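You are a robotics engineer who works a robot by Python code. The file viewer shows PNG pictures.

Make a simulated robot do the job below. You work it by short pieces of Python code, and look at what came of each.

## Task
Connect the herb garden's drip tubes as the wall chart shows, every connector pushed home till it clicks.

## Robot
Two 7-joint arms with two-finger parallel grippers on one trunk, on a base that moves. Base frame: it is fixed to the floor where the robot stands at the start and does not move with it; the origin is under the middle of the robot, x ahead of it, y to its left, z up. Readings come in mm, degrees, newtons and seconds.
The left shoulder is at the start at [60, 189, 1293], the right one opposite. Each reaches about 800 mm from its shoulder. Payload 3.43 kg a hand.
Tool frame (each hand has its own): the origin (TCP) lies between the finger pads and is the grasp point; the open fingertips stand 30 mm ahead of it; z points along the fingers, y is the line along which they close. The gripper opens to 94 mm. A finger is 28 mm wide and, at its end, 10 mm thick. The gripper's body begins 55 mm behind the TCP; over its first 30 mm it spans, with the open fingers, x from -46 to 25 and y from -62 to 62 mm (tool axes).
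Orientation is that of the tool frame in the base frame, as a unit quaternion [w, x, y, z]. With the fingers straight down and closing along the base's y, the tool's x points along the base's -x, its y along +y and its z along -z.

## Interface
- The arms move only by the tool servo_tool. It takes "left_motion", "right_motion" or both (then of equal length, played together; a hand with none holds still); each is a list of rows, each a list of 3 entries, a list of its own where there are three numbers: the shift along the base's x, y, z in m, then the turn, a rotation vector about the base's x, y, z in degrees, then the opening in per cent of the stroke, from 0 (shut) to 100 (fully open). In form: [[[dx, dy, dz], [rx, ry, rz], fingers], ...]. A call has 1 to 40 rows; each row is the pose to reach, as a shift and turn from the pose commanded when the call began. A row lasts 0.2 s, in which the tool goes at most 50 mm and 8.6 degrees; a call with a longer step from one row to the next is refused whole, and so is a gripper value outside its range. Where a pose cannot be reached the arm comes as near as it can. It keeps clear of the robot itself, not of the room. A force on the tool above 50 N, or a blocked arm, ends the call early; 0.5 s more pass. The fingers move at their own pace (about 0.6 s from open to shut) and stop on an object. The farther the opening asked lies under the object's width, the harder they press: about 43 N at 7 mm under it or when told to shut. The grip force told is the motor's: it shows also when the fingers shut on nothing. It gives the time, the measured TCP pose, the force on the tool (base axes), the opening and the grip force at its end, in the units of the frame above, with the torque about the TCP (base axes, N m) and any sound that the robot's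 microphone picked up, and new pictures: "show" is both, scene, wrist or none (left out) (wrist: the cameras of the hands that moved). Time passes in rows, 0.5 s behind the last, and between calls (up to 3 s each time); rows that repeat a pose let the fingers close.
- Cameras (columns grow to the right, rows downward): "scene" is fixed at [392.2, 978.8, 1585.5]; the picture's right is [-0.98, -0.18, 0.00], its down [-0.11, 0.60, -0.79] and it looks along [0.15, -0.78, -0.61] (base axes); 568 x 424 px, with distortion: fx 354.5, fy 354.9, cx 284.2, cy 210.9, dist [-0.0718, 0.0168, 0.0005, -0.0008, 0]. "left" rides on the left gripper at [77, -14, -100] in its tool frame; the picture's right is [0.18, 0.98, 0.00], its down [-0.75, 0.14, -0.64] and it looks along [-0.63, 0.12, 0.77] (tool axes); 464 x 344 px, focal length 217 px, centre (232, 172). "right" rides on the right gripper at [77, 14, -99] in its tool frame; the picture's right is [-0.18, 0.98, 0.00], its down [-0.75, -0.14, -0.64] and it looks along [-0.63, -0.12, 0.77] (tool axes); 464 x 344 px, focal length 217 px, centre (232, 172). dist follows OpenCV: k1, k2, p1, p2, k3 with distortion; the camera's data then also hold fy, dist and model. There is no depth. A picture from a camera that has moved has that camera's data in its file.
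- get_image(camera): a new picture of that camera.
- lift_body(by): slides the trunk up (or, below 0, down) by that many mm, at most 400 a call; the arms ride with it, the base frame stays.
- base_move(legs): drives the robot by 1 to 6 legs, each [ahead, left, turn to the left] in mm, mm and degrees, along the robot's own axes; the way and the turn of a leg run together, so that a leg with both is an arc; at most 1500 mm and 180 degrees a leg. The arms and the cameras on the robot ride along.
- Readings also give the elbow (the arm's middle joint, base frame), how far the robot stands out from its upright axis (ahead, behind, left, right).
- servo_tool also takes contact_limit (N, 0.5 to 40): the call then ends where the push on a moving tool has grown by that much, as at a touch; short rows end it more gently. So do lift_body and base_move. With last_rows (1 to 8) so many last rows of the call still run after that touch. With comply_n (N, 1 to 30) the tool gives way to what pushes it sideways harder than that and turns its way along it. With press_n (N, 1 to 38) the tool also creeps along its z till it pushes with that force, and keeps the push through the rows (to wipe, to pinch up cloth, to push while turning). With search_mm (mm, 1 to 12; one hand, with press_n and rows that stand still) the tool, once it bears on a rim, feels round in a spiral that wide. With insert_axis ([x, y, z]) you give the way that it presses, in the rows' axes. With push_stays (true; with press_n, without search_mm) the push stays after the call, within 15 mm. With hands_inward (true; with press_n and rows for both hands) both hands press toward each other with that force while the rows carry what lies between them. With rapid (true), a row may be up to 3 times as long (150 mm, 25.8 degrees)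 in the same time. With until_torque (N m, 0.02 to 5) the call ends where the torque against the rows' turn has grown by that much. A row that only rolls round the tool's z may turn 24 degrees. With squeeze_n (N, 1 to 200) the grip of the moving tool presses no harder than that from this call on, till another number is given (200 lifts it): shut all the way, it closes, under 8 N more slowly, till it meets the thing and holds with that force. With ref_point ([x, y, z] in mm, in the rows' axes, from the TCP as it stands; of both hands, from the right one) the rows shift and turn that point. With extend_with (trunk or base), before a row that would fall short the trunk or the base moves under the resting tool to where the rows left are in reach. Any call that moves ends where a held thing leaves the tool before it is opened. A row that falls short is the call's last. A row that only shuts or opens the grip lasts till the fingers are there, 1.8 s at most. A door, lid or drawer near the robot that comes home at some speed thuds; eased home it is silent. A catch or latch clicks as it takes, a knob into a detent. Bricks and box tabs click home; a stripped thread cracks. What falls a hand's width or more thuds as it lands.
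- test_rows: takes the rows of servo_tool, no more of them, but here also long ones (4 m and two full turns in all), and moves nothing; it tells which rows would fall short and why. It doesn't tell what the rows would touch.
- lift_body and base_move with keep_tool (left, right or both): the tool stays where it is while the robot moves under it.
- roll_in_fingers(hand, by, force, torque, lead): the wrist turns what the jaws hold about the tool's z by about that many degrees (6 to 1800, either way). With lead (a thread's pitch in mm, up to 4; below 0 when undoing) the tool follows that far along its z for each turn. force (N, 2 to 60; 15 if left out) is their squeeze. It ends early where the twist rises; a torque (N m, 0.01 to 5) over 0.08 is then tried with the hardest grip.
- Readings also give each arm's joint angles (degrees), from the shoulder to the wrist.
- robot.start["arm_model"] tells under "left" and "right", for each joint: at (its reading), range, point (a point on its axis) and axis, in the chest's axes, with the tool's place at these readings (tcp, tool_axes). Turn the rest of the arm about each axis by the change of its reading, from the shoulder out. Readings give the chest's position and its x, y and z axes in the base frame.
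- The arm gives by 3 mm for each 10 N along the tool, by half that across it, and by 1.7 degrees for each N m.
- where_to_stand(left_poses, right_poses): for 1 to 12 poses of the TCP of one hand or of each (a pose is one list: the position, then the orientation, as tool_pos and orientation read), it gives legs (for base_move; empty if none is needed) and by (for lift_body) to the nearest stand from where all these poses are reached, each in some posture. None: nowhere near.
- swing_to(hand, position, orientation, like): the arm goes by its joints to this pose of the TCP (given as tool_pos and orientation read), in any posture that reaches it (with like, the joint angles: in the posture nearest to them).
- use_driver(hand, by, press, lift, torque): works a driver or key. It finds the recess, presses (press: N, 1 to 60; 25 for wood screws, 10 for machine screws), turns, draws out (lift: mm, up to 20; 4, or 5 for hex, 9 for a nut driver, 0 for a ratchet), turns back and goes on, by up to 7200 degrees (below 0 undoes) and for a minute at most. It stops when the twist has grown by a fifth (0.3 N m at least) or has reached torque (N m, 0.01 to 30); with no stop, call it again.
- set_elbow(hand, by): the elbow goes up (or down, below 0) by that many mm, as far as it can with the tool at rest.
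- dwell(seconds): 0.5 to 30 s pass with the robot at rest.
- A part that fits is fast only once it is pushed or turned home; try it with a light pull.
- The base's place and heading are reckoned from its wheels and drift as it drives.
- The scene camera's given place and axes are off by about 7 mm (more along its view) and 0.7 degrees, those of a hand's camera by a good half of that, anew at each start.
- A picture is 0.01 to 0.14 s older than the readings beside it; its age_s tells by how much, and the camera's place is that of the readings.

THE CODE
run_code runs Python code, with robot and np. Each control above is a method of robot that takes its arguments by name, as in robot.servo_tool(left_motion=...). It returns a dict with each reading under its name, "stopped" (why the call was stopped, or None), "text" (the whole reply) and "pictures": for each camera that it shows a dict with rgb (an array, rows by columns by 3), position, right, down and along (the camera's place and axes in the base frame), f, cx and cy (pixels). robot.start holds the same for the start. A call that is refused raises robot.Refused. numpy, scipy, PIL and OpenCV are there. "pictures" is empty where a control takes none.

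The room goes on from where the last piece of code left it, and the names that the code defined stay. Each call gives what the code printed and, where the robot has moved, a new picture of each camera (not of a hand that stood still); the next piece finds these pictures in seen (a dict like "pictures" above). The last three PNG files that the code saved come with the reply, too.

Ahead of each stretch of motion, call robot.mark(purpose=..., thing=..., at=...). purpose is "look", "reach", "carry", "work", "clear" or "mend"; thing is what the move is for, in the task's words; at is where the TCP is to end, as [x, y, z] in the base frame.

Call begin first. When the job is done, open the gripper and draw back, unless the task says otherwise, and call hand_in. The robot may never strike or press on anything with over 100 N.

Request:
begin()

```text
The code runs in /workdir/runs/start0.
clock: 0.0
left_tool_pos: [325.5, 127.2, 1268.9]
left_orientation: [0.0, 0.0, 1.0, 0.001]
left_ft_force: [0.4, -0.5, 0.2]
left_moment: [0.0, 0.01, 0.01]
left_width: 93.9
left_finger_force: 0.0
left_joint angles: [-12.8, -0.7, 1.6, 126.2, 0.0, 52.9, 12.8]
left_elbow: [93.1, 179.1, 1612.9]
right_tool_pos: [304.4, -173.2, 1249.8]
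right_orientation: [0.0, 0.0, 1.0, -0.001]
right_ft_force: [1.1, 0.3, -0.4]
right_moment: [0.01, -0.01, -0.05]
right_width: 93.6
right_finger_force: 0.1
right_joint angles: [-3.5, -7.3, 8.5, 130.3, 0.0, 48.5, 3.5]
right_elbow: [74.5, -191.4, 1608.3]
trunk travel left (down, up): [-865.0, 125.0]
robot x, y, heading: [1.4, -0.8, -0.1]
stands out: [373.0, 230.0, 267.0, 258.0]
chest position: [0.1, 1.1, 1292.2]
chest axes: [[1.0, 0.0, -0.0005], [0.0, 1.0, 0.0001], [0.0005, -0.0001, 1.0]]
at 0 s; pictures: scene, right, left
```

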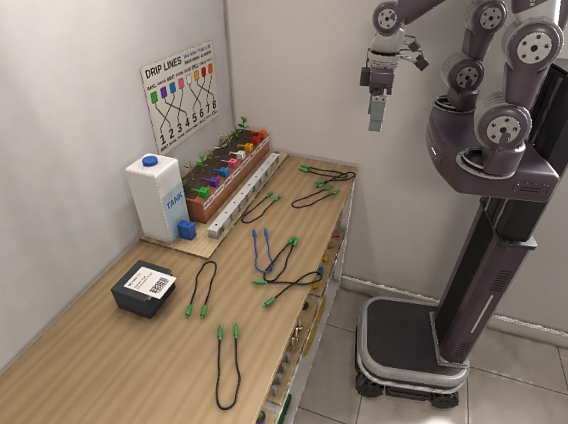

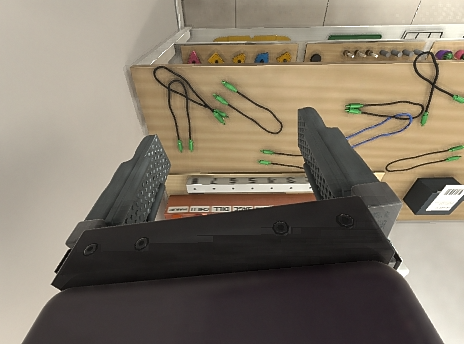

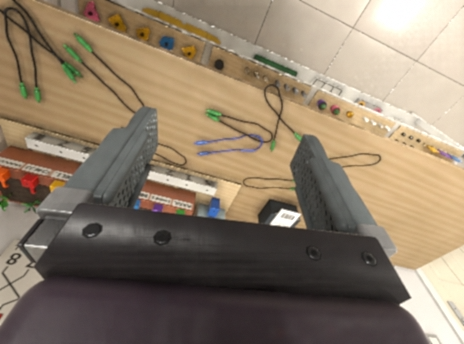

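```python
import cv2, json
from PIL import Image
S=robot.start
print(S.keys())
for k,v in S['pictures'].items():
    print(k,{a:(b if a!='rgb' else b.shape) for a,b in v.items()})
print(S['arm_model'])
def up(p,box,sc,name):
    im=Image.fromarray(p['rgb']).crop(box)
    im=im.resize((int(im.width*sc),int(im.height*sc)),Image.LANCZOS); im.save(name)
sc=S['pictures']['scene']
up(sc,(120,30,300,250),5,'a.png')
up(sc,(170,140,370,424),4,'b.png')
up(S['pictures']['right'],(0,0,464,344),3,'c.png')
```

```text
dict_keys(['stopped', 'text', 'clock', 'left_tool_pos', 'left_orientation', 'left_ft_force', 'left_moment', 'left_width', 'left_finger_force', 'left_joint angles', 'left_elbow', 'right_tool_pos', 'right_orientation', 'right_ft_force', 'right_moment', 'right_width', 'right_finger_force', 'right_joint angles', 'right_elbow', 'trunk travel left (down, up)', 'robot x, y, heading', 'stands out', 'chest position', 'chest axes', 'pictures', 'arm_model'])
scene {'position': array([ 392.2,  978.8, 1585.5]), 'right': array([-0.9832, -0.1828,  0.    ]), 'down': array([-0.111 ,  0.5969, -0.7946]), 'along': array([ 0.1452, -0.7812, -0.6071]), 'f': 354.5, 'cx': 284.2, 'cy': 210.9, 'fy': 354.9, 'dist': array([-0.0718,  0.0168,  0.0005, -0.0008,  0.    ]), 'model': 'radial', 'age_s': 0.111, 'rgb': (424, 568, 3)}
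right {'position': array([ 226.3, -159.7, 1350.9]), 'right': array([ 1.840e-01,  9.829e-01, -5.000e-04]), 'down': array([ 0.7536, -0.1407,  0.6421]), 'along': array([ 0.631 , -0.1186, -0.7666]), 'f': 217.4, 'cx': 232.0, 'cy': 172.0, 'age_s': 0.119, 'rgb': (344, 464, 3)}
left {'position': array([ 248.2,  113.3, 1368.9]), 'right': array([-1.836e-01,  9.830e-01,  2.000e-04]), 'down': array([0.7539, 0.1407, 0.6417]), 'along': array([ 0.6308,  0.118 , -0.7669]), 'f': 217.4, 'cx': 232.0, 'cy': 172.0, 'age_s': 0.124, 'rgb': (344, 464, 3)}
{'left': {'at': [-12.84, -0.73, 1.57, 126.24, 0.0, 52.93, 12.84], 'range': [[-129.0, 129.0], [-18.0, 155.0], [-26.0, 95.0], [2.0, 147.0], [-164.0, 164.0], [-115.0, 55.0], [-172.0, 172.0]], 'point': [[59.4, 188.9, -99.6], [59.3, 189.0, 0.4], [57.3, 189.4, 159.2], [93.2, 181.2, 317.4], [181.0, 161.2, 293.0], [324.1, 128.6, 182.2], [324.1, 128.6, 112.2]], 'axis': [[-0.0005, 0.0001, 1.0], [0.2222, 0.975, 0.0], [0.2222, 0.975, 0.0], [0.2222, 0.975, 0.0], [-0.7782, 0.1774, 0.6024], [0.2223, 0.975, 0.0001], [-0.0005, 0.0001, 1.0]], 'slides': [False, False, False, False, False, False, False], 'tcp': [324.2, 128.6, -22.8], 'tool_axes': [[-1.0, 0.0, -0.0005], [0.0, 1.0, -0.0001], [0.0005, -0.0001, -1.0]]}, 'right': {'at': [-3.54, -7.29, 8.46, 130.34, 0.0, 48.5, 3.54], 'range': [[-129.0, 129.0], [-18.0, 155.0], [-26.0, 95.0], [2.0, 147.0], [-164.0, 164.0], [-115.0, 55.0], [-172.0, 172.0]], 'point': [[59.4, -188.7, -99.5], [59.3, -188.7, 0.5], [39.1, -189.9, 157.9], [76.9, -187.6, 316.0], [164.5, -182.2, 284.6], [302.1, -173.7, 162.8], [302.1, -173.7, 92.8]], 'axis': [[0.0005, -0.0001, -1.0], [-0.0618, 0.9981, -0.0001], [-0.0618, 0.9981, -0.0001], [-0.0618, 0.9981, -0.0001], [0.7478, 0.0462, -0.6623], [-0.0618, 0.9981, -0.0002], [0.0005, -0.0001, -1.0]],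 'slides': [False, False, False, False, False, False, False], 'tcp': [302.2, -173.7, -42.2], 'tool_axes': [[-1.0, 0.0, -0.0005], [0.0, 1.0, -0.0001], [0.0005, -0.0001, -1.0]]}}
at 0 s; pictures: a.png, b.png, c.png
```

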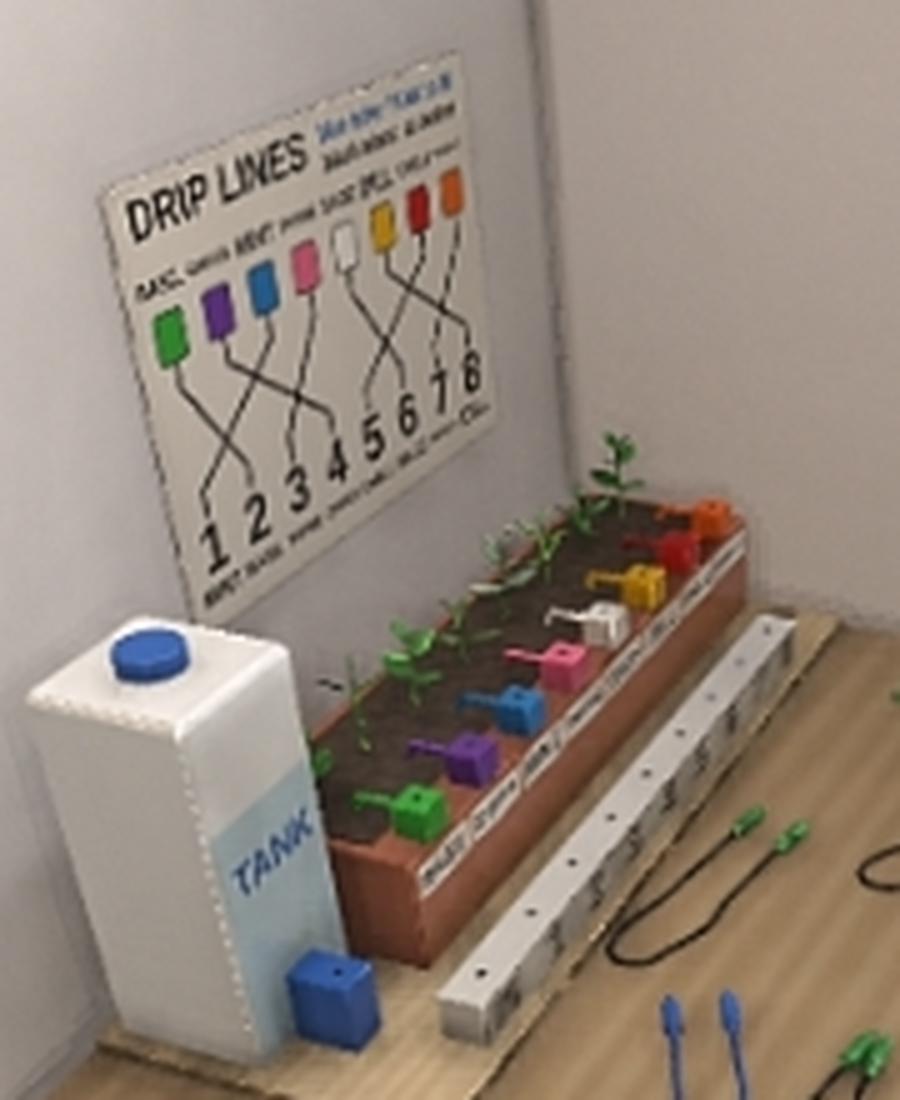

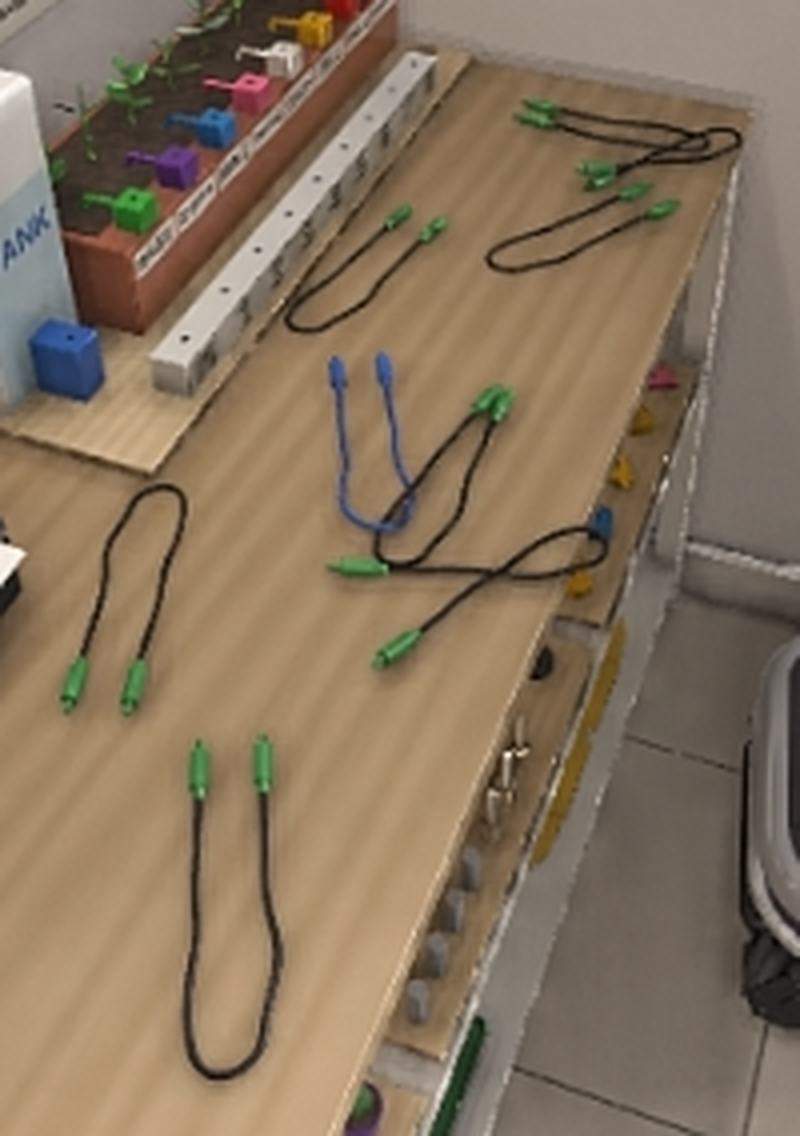

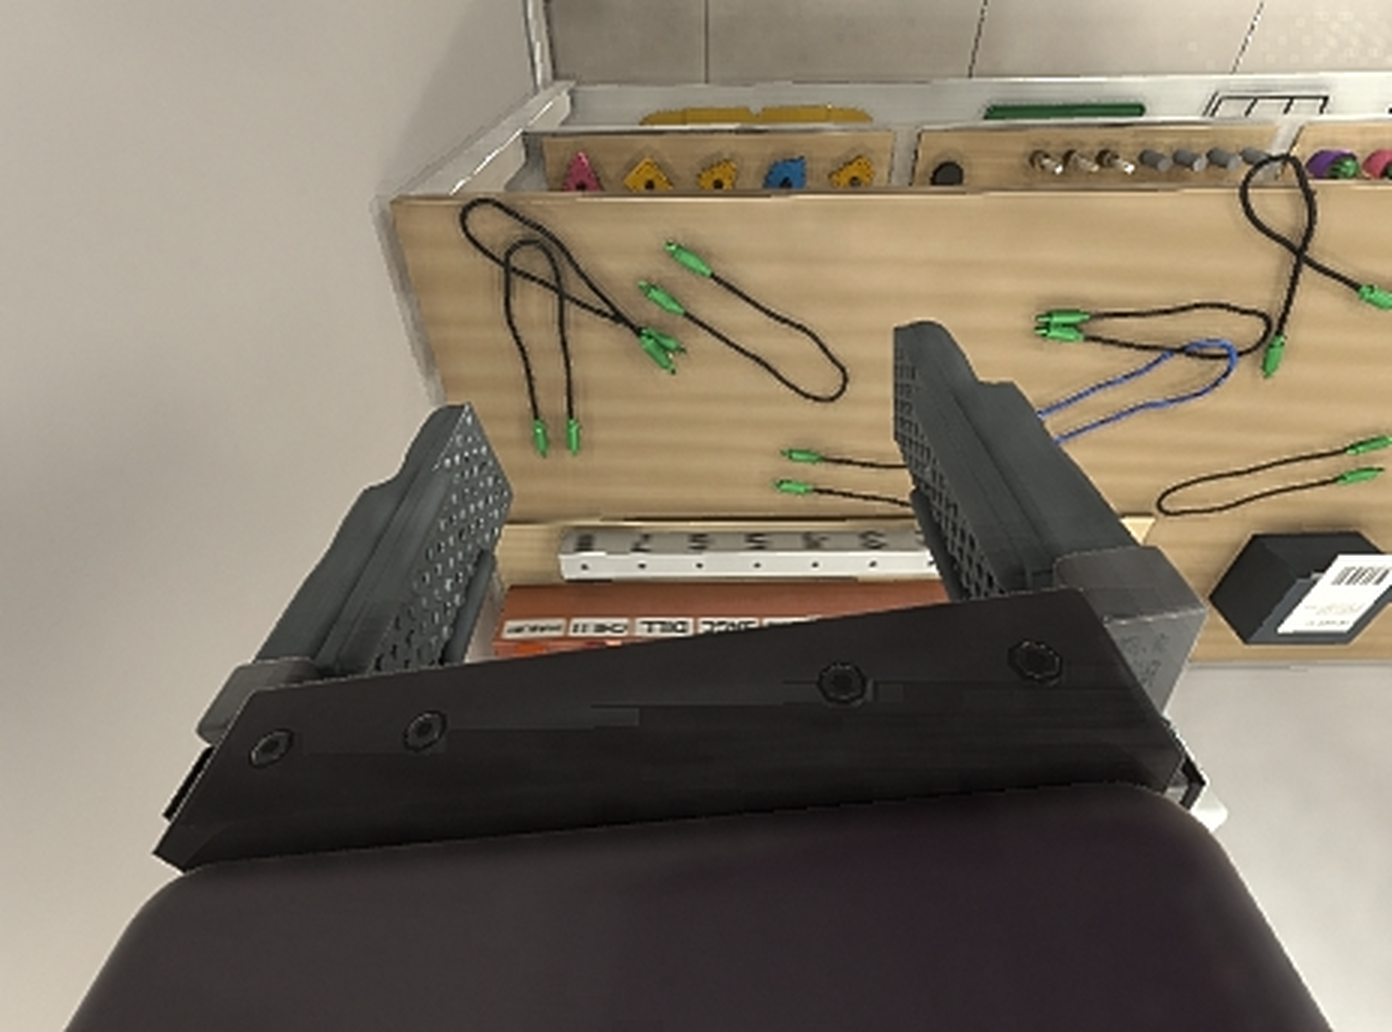

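```python
from scipy.spatial.transform import Rotation as R
from scipy.optimize import least_squares
def ray(p,u,v):
    x=(u-p['cx'])/p['f']; y=(v-p['cy'])/p.get('fy',p['f'])
    if 'dist' in p:
        K=np.array([[p['f'],0,p['cx']],[0,p['fy'],p['cy']],[0,0,1]])
        x,y=cv2.undistortPoints(np.array([[[u,v]]],float),K,np.array(p['dist']))[0,0]
    d=p['right']*x+p['down']*y+p['along']
    return np.array(p['position'],float),d/np.linalg.norm(d)
def proj(p,X):
    X=np.asarray(X,float); d=X-p['position']
    z=d@p['along']; x=d@p['right']/z; y=d@p['down']/z
    if 'dist' in p:
        k1,k2,p1,p2,k3=p['dist']; r2=x*x+y*y; g=1+k1*r2+k2*r2*r2
        x,y=x*g+2*p1*x*y+p2*(r2+2*x*x), y*g+p1*(r2+2*y*y)+2*p2*x*y
    return np.stack([p['cx']+p['f']*x,p['cy']+p.get('fy',p['f'])*y],-1)
def tri(obs):
    A=np.zeros((3,3));b=np.zeros(3)
    for p,u,v in obs:
        o,d=ray(p,u,v); M=np.eye(3)-np.outer(d,d); A+=M;b+=M@o
    X=np.linalg.solve(A,b)
    return X,[np.round(proj(p,X)-[u,v],1) for p,u,v in obs]
def onz(p,u,v,z):
    o,d=ray(p,u,v); return o+d*(z-o[2])/d[2]
np.set_printoptions(precision=1,suppress=True)
P=S['pictures']; sc,rc,lc=P['scene'],P['right'],P['left']
a=lambda x,y:(sc,120+x/5-.5,30+y/5-.5)
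b=lambda x,y:(sc,170+x/4-.5,140+y/4-.5)
c=lambda x,y:(rc,x/3-.5,y/3-.5)
for n,o in dict(h8=[a(767,631),c(585,567)],h7=[a(740,663),c(642,566)],h6=[a(712,697),c(699,566)],h5=[a(680,734),c(757,565)],h4=[a(646,774),c(815,565)],h3=[a(611,817),c(873,564)],
   c1=[b(398,216),c(792,487)],c2=[b(433,229),c(802,456)],c3=[b(636,191),c(663,297)],c4=[b(663,209),c(689,259)],c5=[b(359,567),c(1274,356)],c6=[b(75,682),c(1360,476)],c7=[b(134,685),c(1369,445)],corner=[b(752,112),c(392,200)]).items():
    print(n,*tri(o))
up(lc,(0,0,464,344),3,'c.png')
up(sc,(135,35,225,155),9,'a.png')
```

```text
h8 [ 695.4 -373.4  834.9] [array([-0.3, -0.4]), array([ 0.1, -0.7])]
h7 [ 705.4 -311.4  835.7] [array([-0.2, -0.3]), array([ 0. , -0.5])]
h6 [ 715.2 -249.7  837.2] [array([-0.3, -0.3]), array([ 0. , -0.5])]
h5 [ 726.1 -187.4  837.5] [array([-0.1, -0.2]), array([ 0. , -0.3])]
h4 [ 737.3 -125.2  838. ] [array([-0.1, -0.2]), array([ 0. , -0.3])]
h3 [747.4 -63.  838.3] [array([-0.1, -0.2]), array([ 0. , -0.2])]
c1 [ 660.7 -138.5  794.7] [array([-0., -0.]), array([-0., -0.])]
c2 [ 622.9 -124.5  793.8] [array([-0. , -0.1]), array([-0. , -0.1])]
c3 [ 434.5 -229.6  792.2] [array([ 0., -0.]), array([-0., -0.])]
c4 [ 405.8 -200.9  793.4] [array([-0.1, -0.1]), array([-0. , -0.3])]
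c5 [589.9 309.8 797.2] [array([0.2, 0.1]), array([-0.1,  0.2])]
c6 [752.9 447.1 799.6] [array([0.3, 0.2]), array([-0.1,  0.3])]
c7 [713.6 440.4 797.7] [array([0.3, 0.2]), array([-0.1,  0.3])]
corner [ 320.3 -429.   781.8] [array([0.1, 0. ]), array([-0. ,  0.1])]
at 0 s; pictures: c.png, a.png
```

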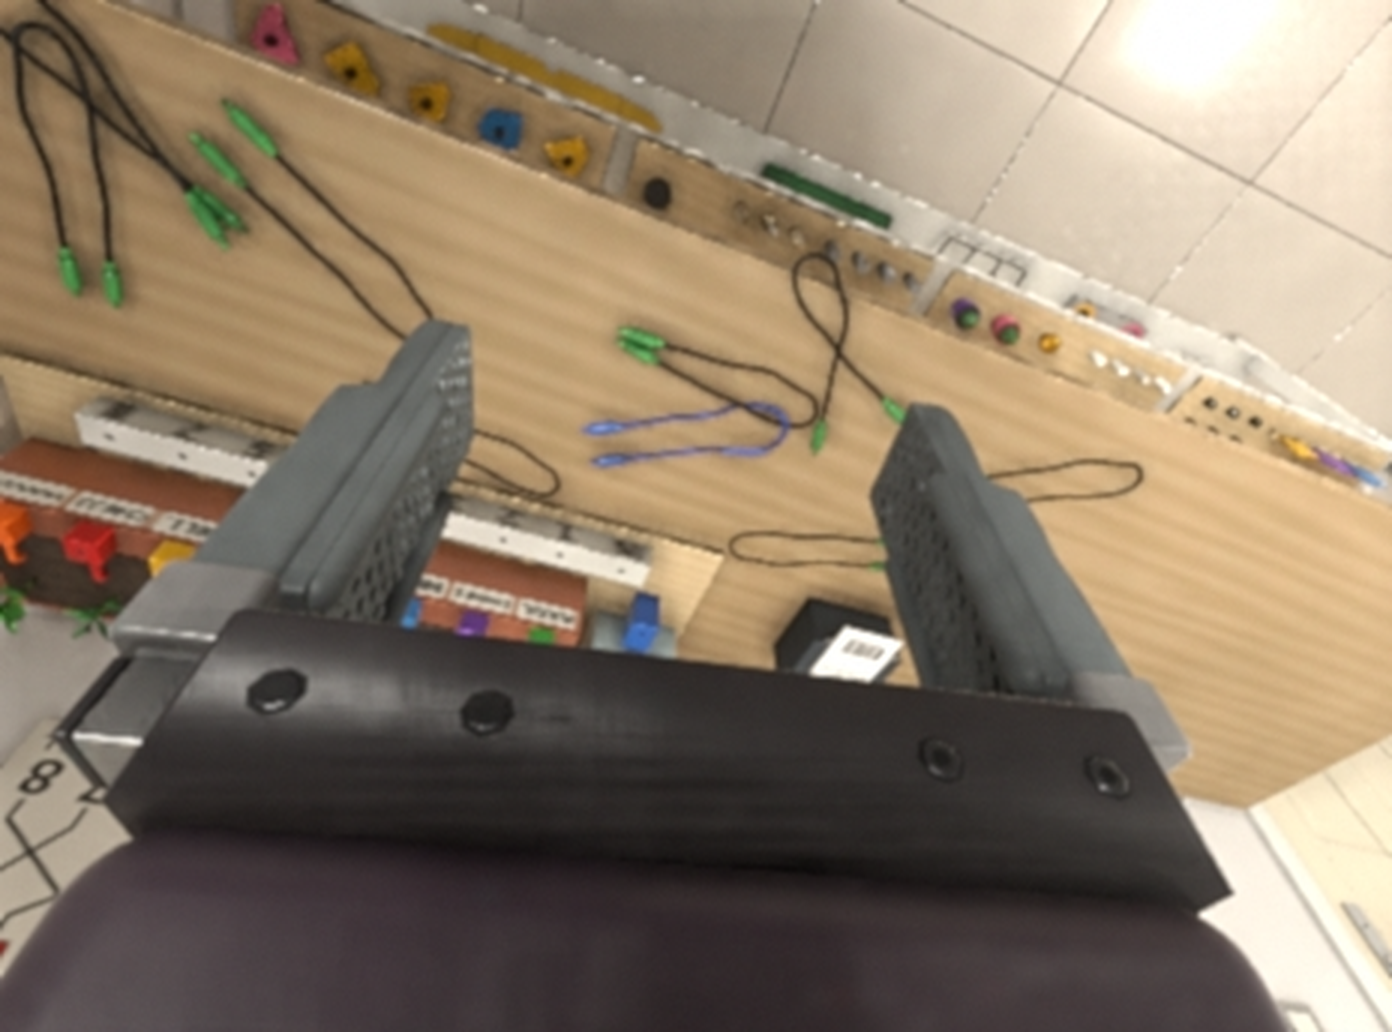

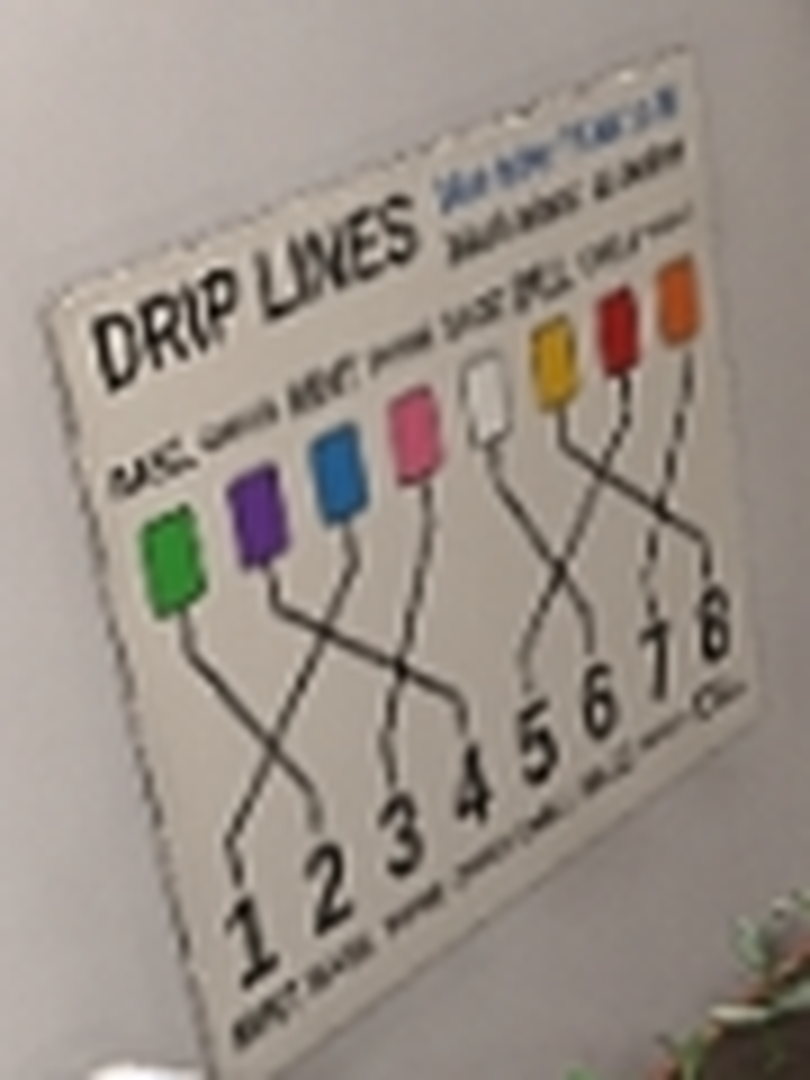

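```python
def topview(p,z,x0,x1,y0,y1,s=1.0,grid=100):
    xs=np.arange(x1,x0,-1/s); ys=np.arange(y1,y0,-1/s)
    X,Y=np.meshgrid(xs,ys,indexing='ij')
    W=np.stack([X,Y,np.full_like(X,z)],-1)
    uv=proj(p,W).astype(np.float32)
    bad=((W-p['position'])@p['along'])<1
    uv[bad]=-10
    im=cv2.remap(p['rgb'],uv[...,0],uv[...,1],cv2.INTER_CUBIC)
    im=np.ascontiguousarray(im)
    if grid:
        for x in np.arange(np.ceil(x0/grid)*grid,x1,grid):
            r=int((x1-x)*s); cv2.line(im,(0,r),(12,r),(255,255,0),1); cv2.putText(im,str(int(x)),(14,r+4),0,.4,(255,255,0),1)
            for y in np.arange(np.ceil(y0/grid)*grid,y1,grid):
                cv2.drawMarker(im,(int((y1-y)*s),r),(255,0,0),cv2.MARKER_CROSS,7,1)
        for y in np.arange(np.ceil(y0/grid)*grid,y1,grid):
            cc=int((y1-y)*s); cv2.putText(im,str(int(y)),(cc-12,12),0,.4,(255,255,0),1)
    return im
Image.fromarray(topview(sc,795,200,1000,-550,850,1.1)).save('a.png')
Image.fromarray(topview(rc,795,200,1000,-550,850,1.1)).save('b.png')
# finger outline in tool frame
def q2R(q): return R.from_quat([q[1],q[2],q[3],q[0]])
def R2q(r):
    q=r.as_quat(); return [float(q[3]),float(q[0]),float(q[1]),float(q[2])]
Rt=q2R(S['right_orientation']).as_matrix(); Tt=np.array(S['right_tool_pos'])
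for (x,y,yy) in [(895,327,46.8),(895,440,46.8),(950,600,46.8),(1000,590,46.8),(470,404,-46.8),(513,495,-46.8),(375,670,-46.8),(445,660,-46.8)]:
    o,d=ray(*c(x,y)); o=Rt.T@(o-Tt); d=Rt.T@d
    print((x,y),o+d*(yy-o[1])/d[1])
for u,v in [(358,330),(357,375),(366,300)]:
    print('base',onz(sc,u,v,150),onz(sc,u,v,200))
for n,o in dict(h2=[a(572,862),(lc,448/3-.5,522/3-.5)],h1=[a(531,912),(lc,503/3-.5,540/3-.5)],hin=[a(482,974),(lc,560/3-.5,555/3-.5)],h1b=[a(531,912),(lc,560/3-.5,555/3-.5)],hinb=[a(482,974),(lc,621/3-.5,571/3-.5)],tank=[a(338,972),(lc,643/3-.5,627/3-.5)],
   red=[a(678,538),(lc,85/3-.5,547/3-.5)]).items():
    print(n,*tri(o))
```

```text
(895, 327) [ 7.7 46.8 42.8]
(895, 440) [-23.2  46.8  41.9]
(950, 600) [-30.7  46.8  -7.6]
(1000, 590) [ -4.9  46.8 -29.1]
(470, 404) [ 17.9 -46.8  20.3]
(513, 495) [ -7.1 -46.8  20.4]
(375, 670) [ 10.5 -46.8 -42.8]
(445, 660) [ -4.3 -46.8 -29.8]
base [229.2 -31.8 150. ] [234.9   3.4 200. ]
base [227.1 190.8 150. ] [232.9 218.2 200. ]
base [ 193.7 -215.9  150. ] [ 200.6 -174.3  200. ]
h2 [790.8 -84.  778.7] [array([-0.5, -0.7]), array([ 0.4, -0.8])]
h1 [804.5 -19.1 779.1] [array([-0.9, -1.2]), array([ 0.7, -1.3])]
hin [820.8  49.6 773.3] [array([-1.1, -1.5]), array([ 0.8, -1.6])]
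h1b [771.6  53.7 833.1] [array([0., 0.]), array([-0.,  0.])]
hinb [783.4 124.1 833. ] [array([-0.1, -0.1]), array([ 0.1, -0.1])]
tank [866.1 159.6 846.6] [array([0.7, 0.9]), array([-0.4,  1. ])]
red [ 774.4 -388.4  906.9] [array([0.1, 0.3]), array([-0.4,  0.4])]
at 0 s; pictures: a.png, b.png
```

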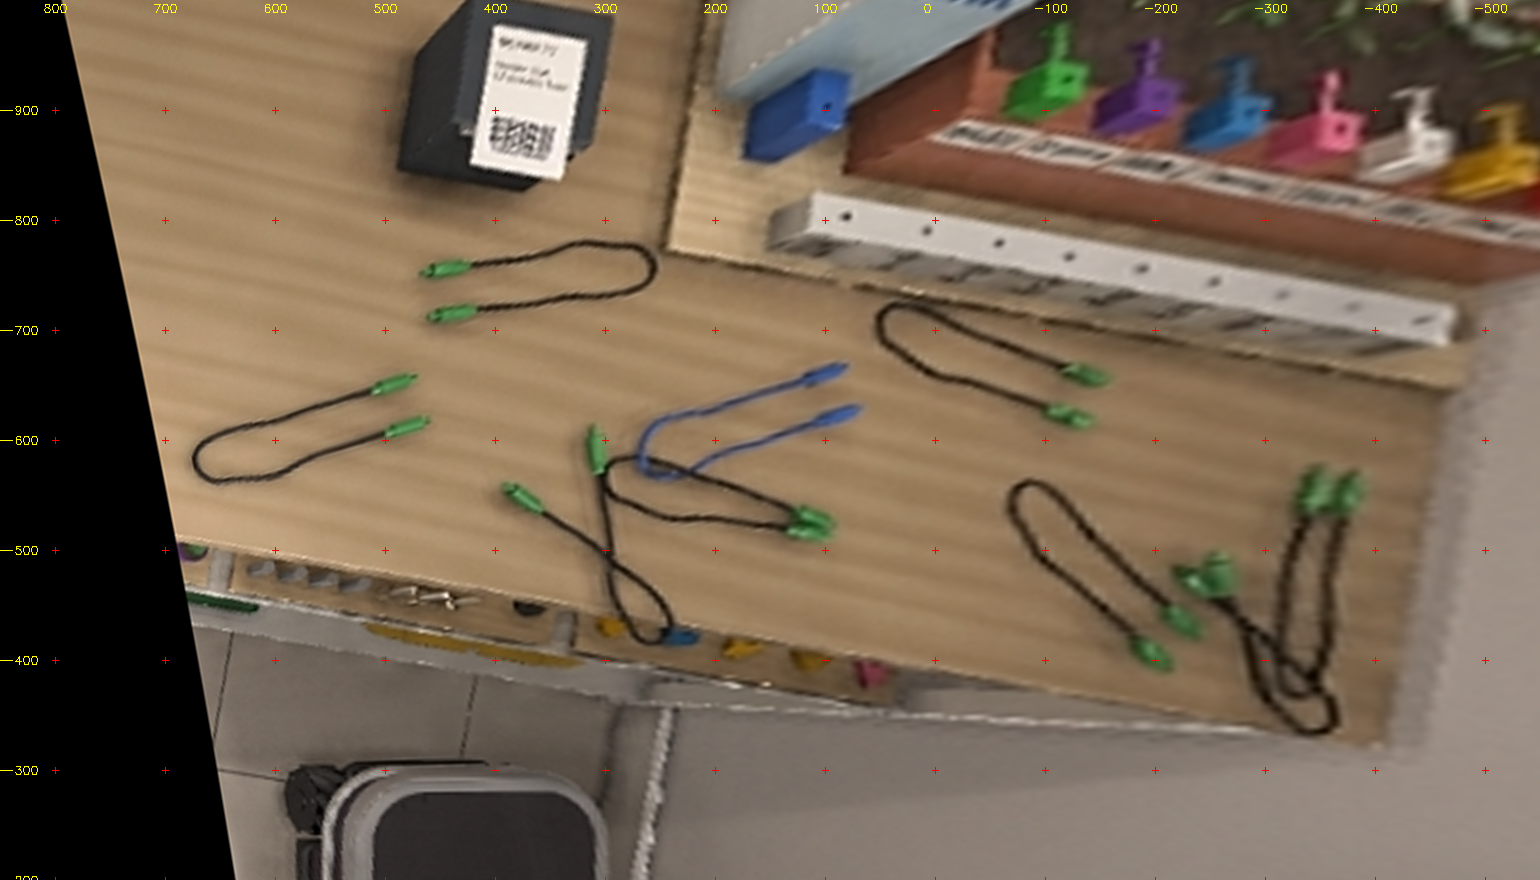

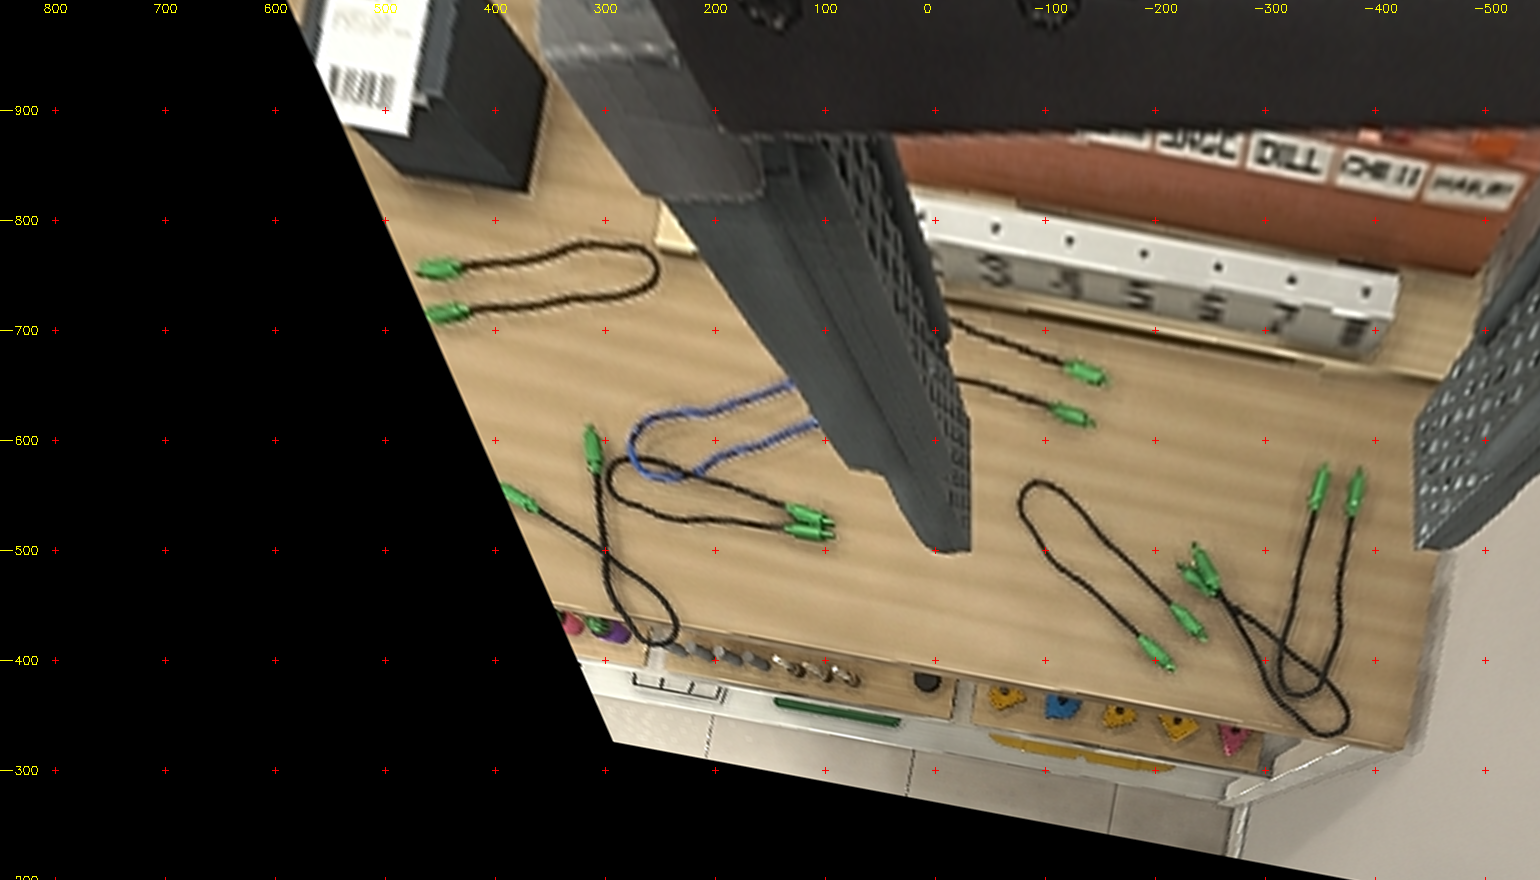

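```python
AM=S['arm_model']
def rotm(ax,deg):
    t=np.radians(deg); K=np.array([[0,-ax[2],ax[1]],[ax[2],0,-ax[0]],[-ax[1],ax[0],0]])
    return np.eye(3)+np.sin(t)*K+(1-np.cos(t))*K@K
ARM={}
for h in ('left','right'):
    m=AM[h]; ARM[h]=dict(at=np.array(m['at']),rng=np.array(m['range']),pt=np.array(m['point']),ax=np.array([np.array(x)/np.linalg.norm(x) for x in m['axis']]),tcp=np.array(m['tcp']),R=R.from_matrix(np.array(m['tool_axes']).T).as_matrix())
def fk(h,q,full=False):
    m=ARM[h]; Rr=np.eye(3); t=np.zeros(3); pts=[];axs=[]
    for i in range(7):
        pts.append(Rr@m['pt'][i]+t); axs.append(Rr@m['ax'][i])
        Ri=rotm(m['ax'][i],q[i]-m['at'][i]); t=t+Rr@(m['pt'][i]-Ri@m['pt'][i]); Rr=Rr@Ri
    if full: return Rr@m['tcp']+t,Rr@m['R'],np.array(pts),np.array(axs)
    return Rr@m['tcp']+t,Rr@m['R']
def ik(h,p,Rm,q0,it=80,center=0.02):
    m=ARM[h]; q=np.array(q0,float); lo,hi=m['rng'][:,0]+1,m['rng'][:,1]-1; mid=(lo+hi)/2; half=(hi-lo)/2
    for k in range(it):
        t,Rr,pts,axs=fk(h,q,True)
        e=np.r_[p-t,200*R.from_matrix(Rm@Rr.T).as_rotvec()]
        J=np.vstack([np.cross(axs,t-pts).T,200*axs.T])
        free=np.ones(7,bool)
        for _ in range(3):
            Jf=J*free; Jp=Jf.T@np.linalg.inv(Jf@Jf.T+25*np.eye(6))
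            g=-((q-mid)/half)**3*free*(center*5 if k<it-12 else 0)
            dq=np.degrees(Jp@e+(np.eye(7)-Jp@Jf)@g)
            blk=((q<=lo)&(dq<0))|((q>=hi)&(dq>0))
            if not blk.any(): break
            free&=~blk
        mx=np.abs(dq).max()
        if mx>15: dq*=15/mx
        q=np.clip(q+dq,lo,hi)
    t,Rr=fk(h,q); err=np.linalg.norm(np.r_[p-t,200*R.from_matrix(Rm@Rr.T).as_rotvec()])
    return q,err
def iks(h,p,Rm):
    out=[]
    sg=1 if h=='left' else -1
    y0=np.degrees(np.arctan2(p[1]-205*Rm[1,2]-sg*189,p[0]-205*Rm[0,2]-60))*sg
    for q5 in (-100,0,100):
      for q6 in (-50,35):
        for q7 in (-110,0,110):
            q,e=ik(h,p,Rm,[y0,30,20,80,q5,q6,q7],it=35)
            if e<2 and not any(np.abs(q-o)[4:].max()<35 for o in out): out.append(q)
    return out
def Rpick(psi,th=45):
    s,t=np.radians(psi),np.radians(th); a=np.array([np.cos(s),np.sin(s),0])
    z=a*np.cos(t)+np.array([0,0,-np.sin(t)]); x=a*np.sin(t)+np.array([0,0,np.cos(t)])
    return np.stack([x,np.cross(z,x),z],1)
def Rins(phi,th=45):
    s,t=np.radians(phi),np.radians(th); a=np.array([np.cos(s),np.sin(s),0])
    z=a*np.sin(t)+np.array([0,0,-np.cos(t)]); x=-a*np.cos(t)+np.array([0,0,-np.sin(t)])
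    return np.stack([x,np.cross(z,x),z],1)
def tochest(p,Rm,bx,by,bh,cz):
    Rb=rotm([0,0,1],bh); return Rb.T@(np.array(p,float)-[bx,by,cz]),Rb.T@Rm
B=rotm([0,0,1],-9.8)
def uv2(u,v,z): return B@np.array([u,v,z],float)
import time
t0=time.time()
np.set_printoptions(precision=0,suppress=True)
tg={'h8':(uv2(735,-250,890),Rins(-25)),'d8':(uv2(815,-250,960),Rins(-25)),'h4':(uv2(735,0,890),Rins(-25)),'d1':(uv2(815,190,960),Rins(-25)),'tank':(uv2(815,305,900),Rins(-10)),
'T1':([623,-114,815],Rpick(-110)),'T2':([416,-190,815],Rpick(-135)),'T3':([540,-350,815],Rpick(-10)),'T4':([475,-250,815],Rpick(25)),'T5':([520,122,815],Rpick(-100)),'T6':([540,368,815],Rpick(55)),'T7':([714,430,815],Rpick(97)),'T8':([610,488,815],Rpick(-72)),
'back':(uv2(560,0,815),Rpick(170)),'backL':(uv2(560,0,815),Rpick(140)),'backR':(uv2(560,0,815),Rpick(-160))}
bp=uv2(110,0,0)
for n,(p,Rm) in tg.items():
    for h in ('left','right'):
        print(n,h,*iks(h,*tochest(p,Rm,bp[0],bp[1],-9.8,1130)))
print(time.time()-t0)
np.set_printoptions(precision=1,suppress=True)
```

```text
h8 left [ -43.   94.   -9.   26.  143.  -34. -127.] [-43.  94.  -8.  24. -37.  34.  52.]
h8 right [  3.  42.  34.  77.  28. -18. -19.] [  3.  24.  84.  24. -71.   9.  79.] [   3.   26.   72.   41. -110.    9.  119.] [  3.  27.  70.  43.  65.  -9. -56.] [  3.  24.  82.  28. 100.  -9. -91.]
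d8 left
d8 right [  3.  60.  -3.  78.  99.  -9. -90.] [  3.  55.   6.  72. -77.   9.  86.]
h4 left [-20.  45.  32.  70.  15. -12. -11.] [-20.  32.  71.  31. -62.   3.  65.] [ -20.   33.   66.   37. -104.    3.  107.] [-20.  33.  65.  38.  72.  -3. -69.]
h4 right [-28.  57.  15.  72.  90. -29. -56.] [-28.  43.  52.  39. -73.  30. 104.]
d1 left [   4.   57.    2.   74. -102.  -14.   88.] [  4.  48.  24.  58.  66.  15. -79.]
d1 right
tank left [ 13.  66.   3.  69. -80.  -9.  70.] [ 13.  51.  43.  34.  50.  12. -59.]
tank right
T1 left [  -6.   67.   24.   53. -123.  -57. -135.]
T1 right
T2 left [ -28.   47.   44.   68. -116.  -51. -153.] [-28.  58.  20.  86.  68.  49.  20.]
T2 right [-28.  50.  38.  73. 159. -63. 170.]
T3 left [-58.  83.  -3.  60. -74.  38. -62.] [-58.  76.  13.  49. 108. -39. 115.]
T3 right [ 13.  15.  87.  64. 163.  32.   5.]
T4 left [-63.  66.  26.  52. 125. -59. 137.]
T4 right [ 15.  45.  38. 114. -40. -57. 165.] [ 15.  20.  75.  88. 132.  47.  -3.]
T5 left [  27.   41.   49.   76. -128.  -53. -164.] [ 27.  67.  -1. 109.  59.  47.   6.]
T5 right
T6 left [  29.   62.    6.  125.   30.  -56. -171.] [  29.   18.   81.   72. -139.   38.   -8.] [ 29.  16.  84.  71.  42. -38. 171.]
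T6 right
T7 left [ 23.  86.   6.  37. 125. -59. 116.]
T7 right
T8 left
T8 right
back left
back right
backL left
backL right [ -13.   77.   14.   44. -151.  -82. -151.]
backR left [ -13.   78.   14.   43. -151.  -83. -151.]
backR right
22.994043827056885
at 0 s; pictures: none, as the robot has not moved
```

```python
def touv(X): return B.T@np.asarray(X,float)
dr={'green':(418,797),'purple':(471,746),'blue':(519,698),'pink':(562,654),'white':(604,613),'yellow':(644,574),'red':(679,541),'orange':(712,509)}
for n,xy in dr.items(): print(n,[touv(onz(*a(*xy),z)) for z in (895,907)])
mh={'IN':(482,974),1:(531,912),2:(572,862),3:(611,817),4:(646,774),5:(680,734),6:(712,697),7:(740,663),8:(767,631)}
for n,xy in mh.items(): print(n,touv(onz(*a(*xy),836)))
print('tank',touv(onz(*a(338,972),850)))
L=lambda x,y:(lc,x/3-.5,y/3-.5)
for n,o in dict(pinkitem=[b(662,378),c(583,172),L(272,38)],blueitem=[b(601,520),c(789,174),L(500,130)],green=[b(478,1020),c(988,110),L(766,172)],yel=[b(620,622),c(868,118),L(660,125)],
  c3=[b(636,191),c(663,297),L(220,163)],c4=[b(663,209),c(689,259),L(252,130)],c5=[b(359,567),c(1274,356),L(819,436)],bl1=[b(337,372),L(610,461)],bl2=[b(384,368),L(602,428)]).items():
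    X,r=tri(o); print(n,X,touv(X),r)
im=robot.get_image(camera='scene')
print(im.keys(), im['clock'] if 'clock' in im else None)
up(sc,(180,120,290,245),9,'a.png')
up(sc,(330,0,568,220),5,'b.png')
```

```text
green [array([844.5, 163.6, 895. ]), array([833.7, 178.6, 907. ])]
purple [array([842.7,  91.8, 895. ]), array([831.8, 108.1, 907. ])]
blue [array([842.2,  18.9, 895. ]), array([831.3,  36.4, 907. ])]
pink [array([842.5, -53.3, 895. ]), array([831.7, -34.5, 907. ])]
white [array([ 841.4, -126.6,  895. ]), array([ 830.6, -106.5,  907. ])]
yellow [array([ 840.3, -201.9,  895. ]), array([ 829.5, -180.4,  907. ])]
red [array([ 838.3, -270.7,  895. ]), array([ 827.6, -248.1,  907. ])]
orange [array([ 837.2, -341.8,  895. ]), array([ 826.4, -317.9,  907. ])]
IN [748.2 259.1 836. ]
1 [749.3 187.4 836. ]
2 [749.4 124.4 836. ]
3 [747.9  62.8 836. ]
4 [748.1   0.4 836. ]
5 [747.3 -62.1 836. ]
6 [ 746.1 -124.1  836. ]
7 [ 746.  -184.3  836. ]
8 [ 745.4 -244.7  836. ]
tank [828.3 304.8 850. ]
pinkitem [ 388.4 -338.1  461. ] [ 440.2 -267.   461. ] [array([-0.2, -0.7]), array([-1. ,  0.7]), array([ 2.3, -0.8])]
blueitem [435.1 -88.4 464. ] [443.8 -13.1 464. ] [array([-0. , -0.6]), array([-1. ,  0.2]), array([1.6, 0. ])]
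green [496.3 286.   69.9] [440.4 366.3  69.9] [array([0.8, 0.3]), array([-0.3,  1. ]), array([ 0.1, -0.1])]
yel [399.   50.9 446.5] [384.5 118.1 446.5] [array([0.2, 3.2]), array([10.1, -1.1]), array([-11.9,  -2.3])]
c3 [ 433.3 -232.1  792.8] [ 466.5 -155.   792.8] [array([ 0.4, -0.5]), array([-1.1, -0.2]), array([2.3, 1.1])]
c4 [ 404.6 -202.7  793.7] [ 433.2 -130.9  793.7] [array([ 0.2, -0.4]), array([-0.8, -0.6]), array([1.6, 1.3])]
c5 [589.6 307.8 795.9] [528.6 403.7 795.9] [array([ 0.5, -0.1]), array([-1.1,  0. ]), array([0.7, 0.6])]
bl1 [662.5  95.  791.1] [636.7 206.4 791.1] [array([-0., -0.]), array([ 0., -0.])]
bl2 [623.7  82.5 790.6] [600.5 187.5 790.6] [array([0.1, 0.1]), array([-0.1,  0.2])]
dict_keys(['stopped', 'text', 'taken', 'pictures']) None
at 0 s; pictures: a.png, b.png
```

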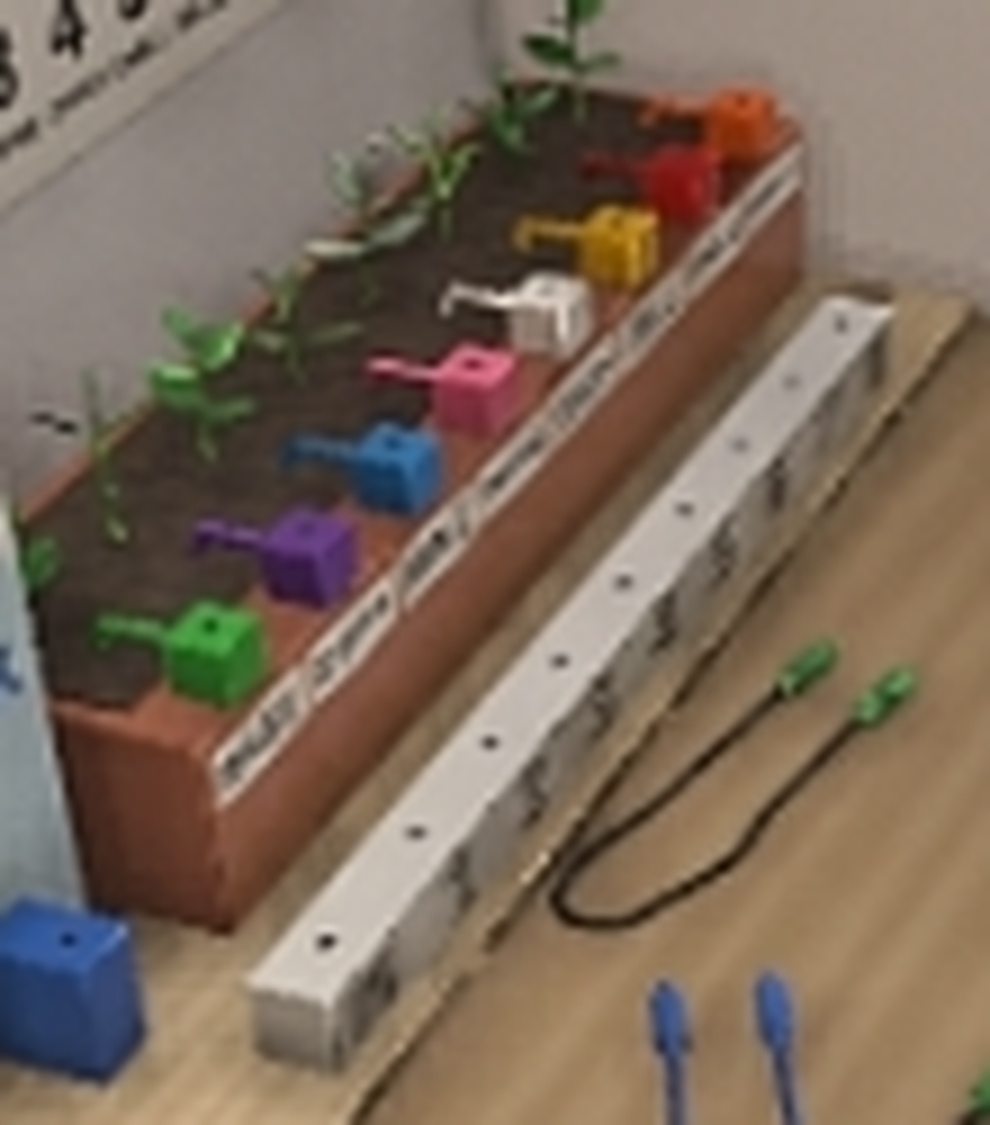

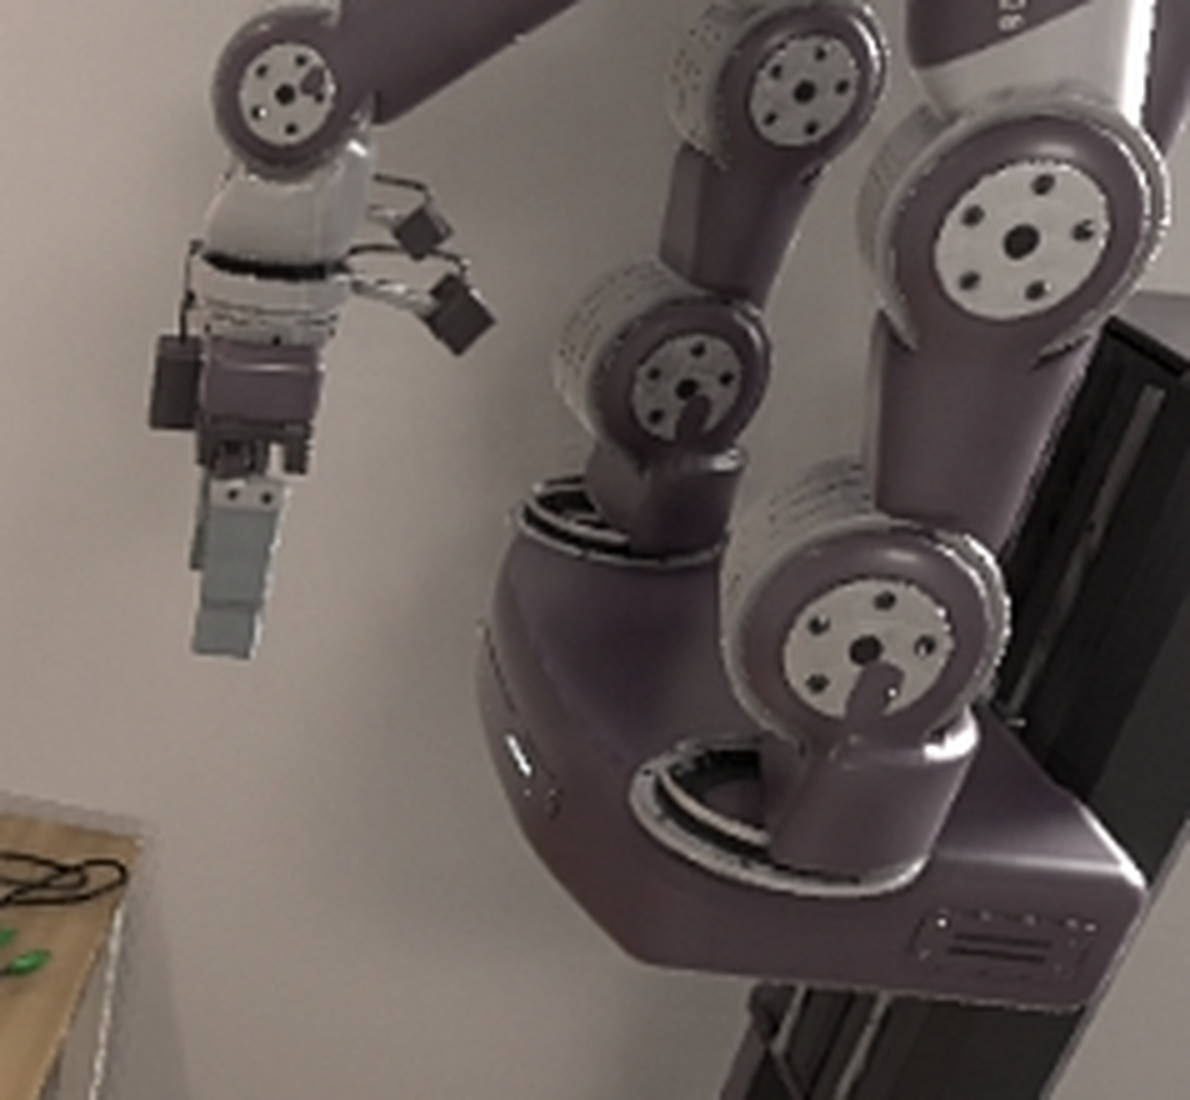

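```python
L1,L2,L3,O2,O3=158.9,162.5,272.7,12.26,-7.36
LO=ARM['left']['rng'][:,0]; HI=ARM['left']['rng'][:,1]
def Rz(d): return rotm([0,0,1],d)
def Ry(d): return rotm([0,1,0],d)
def fka(h,q):
    sg=1 if h=='left' else -1
    A=Rz(sg*q[0]); sh=np.array([59.3,sg*188.9,0.45])
    v=lambda l,an:A@np.array([l*np.sin(np.radians(an)),0,l*np.cos(np.radians(an))])
    p1=sh+v(L1,q[1]); el=p1+v(L2,q[1]+q[2]+O2); s=q[1]+q[2]+q[3]; w=el+v(L3,s+O3)
    Rm=A@Ry(s)@Rz(-q[4])@Ry(q[5])@Rz(-sg*q[6])
    return w+205*Rm[:,2],Rm,(sh,p1,el,w)
for h in ('left','right'):
    q=np.array([20,30,20,60,40,-30,70.])
    p,Rm,_=fka(h,q); p2,R2=fk(h,q); print(h,p-p2,np.degrees(R.from_matrix(Rm@R2.T).as_rotvec()))
print(ARM['right']['ax'])
```

```text
left [0.1 0.  0.1] [-0.  0.  0.]
right [ 45.2 123.6   0.2] [-70.6  25.7  27.3]
[[ 0.  -0.  -1. ]
 [-0.1  1.  -0. ]
 [-0.1  1.  -0. ]
 [-0.1  1.  -0. ]
 [ 0.7  0.  -0.7]
 [-0.1  1.  -0. ]
 [ 0.  -0.  -1. ]]
at 0 s; pictures: none, as the robot has not moved
```

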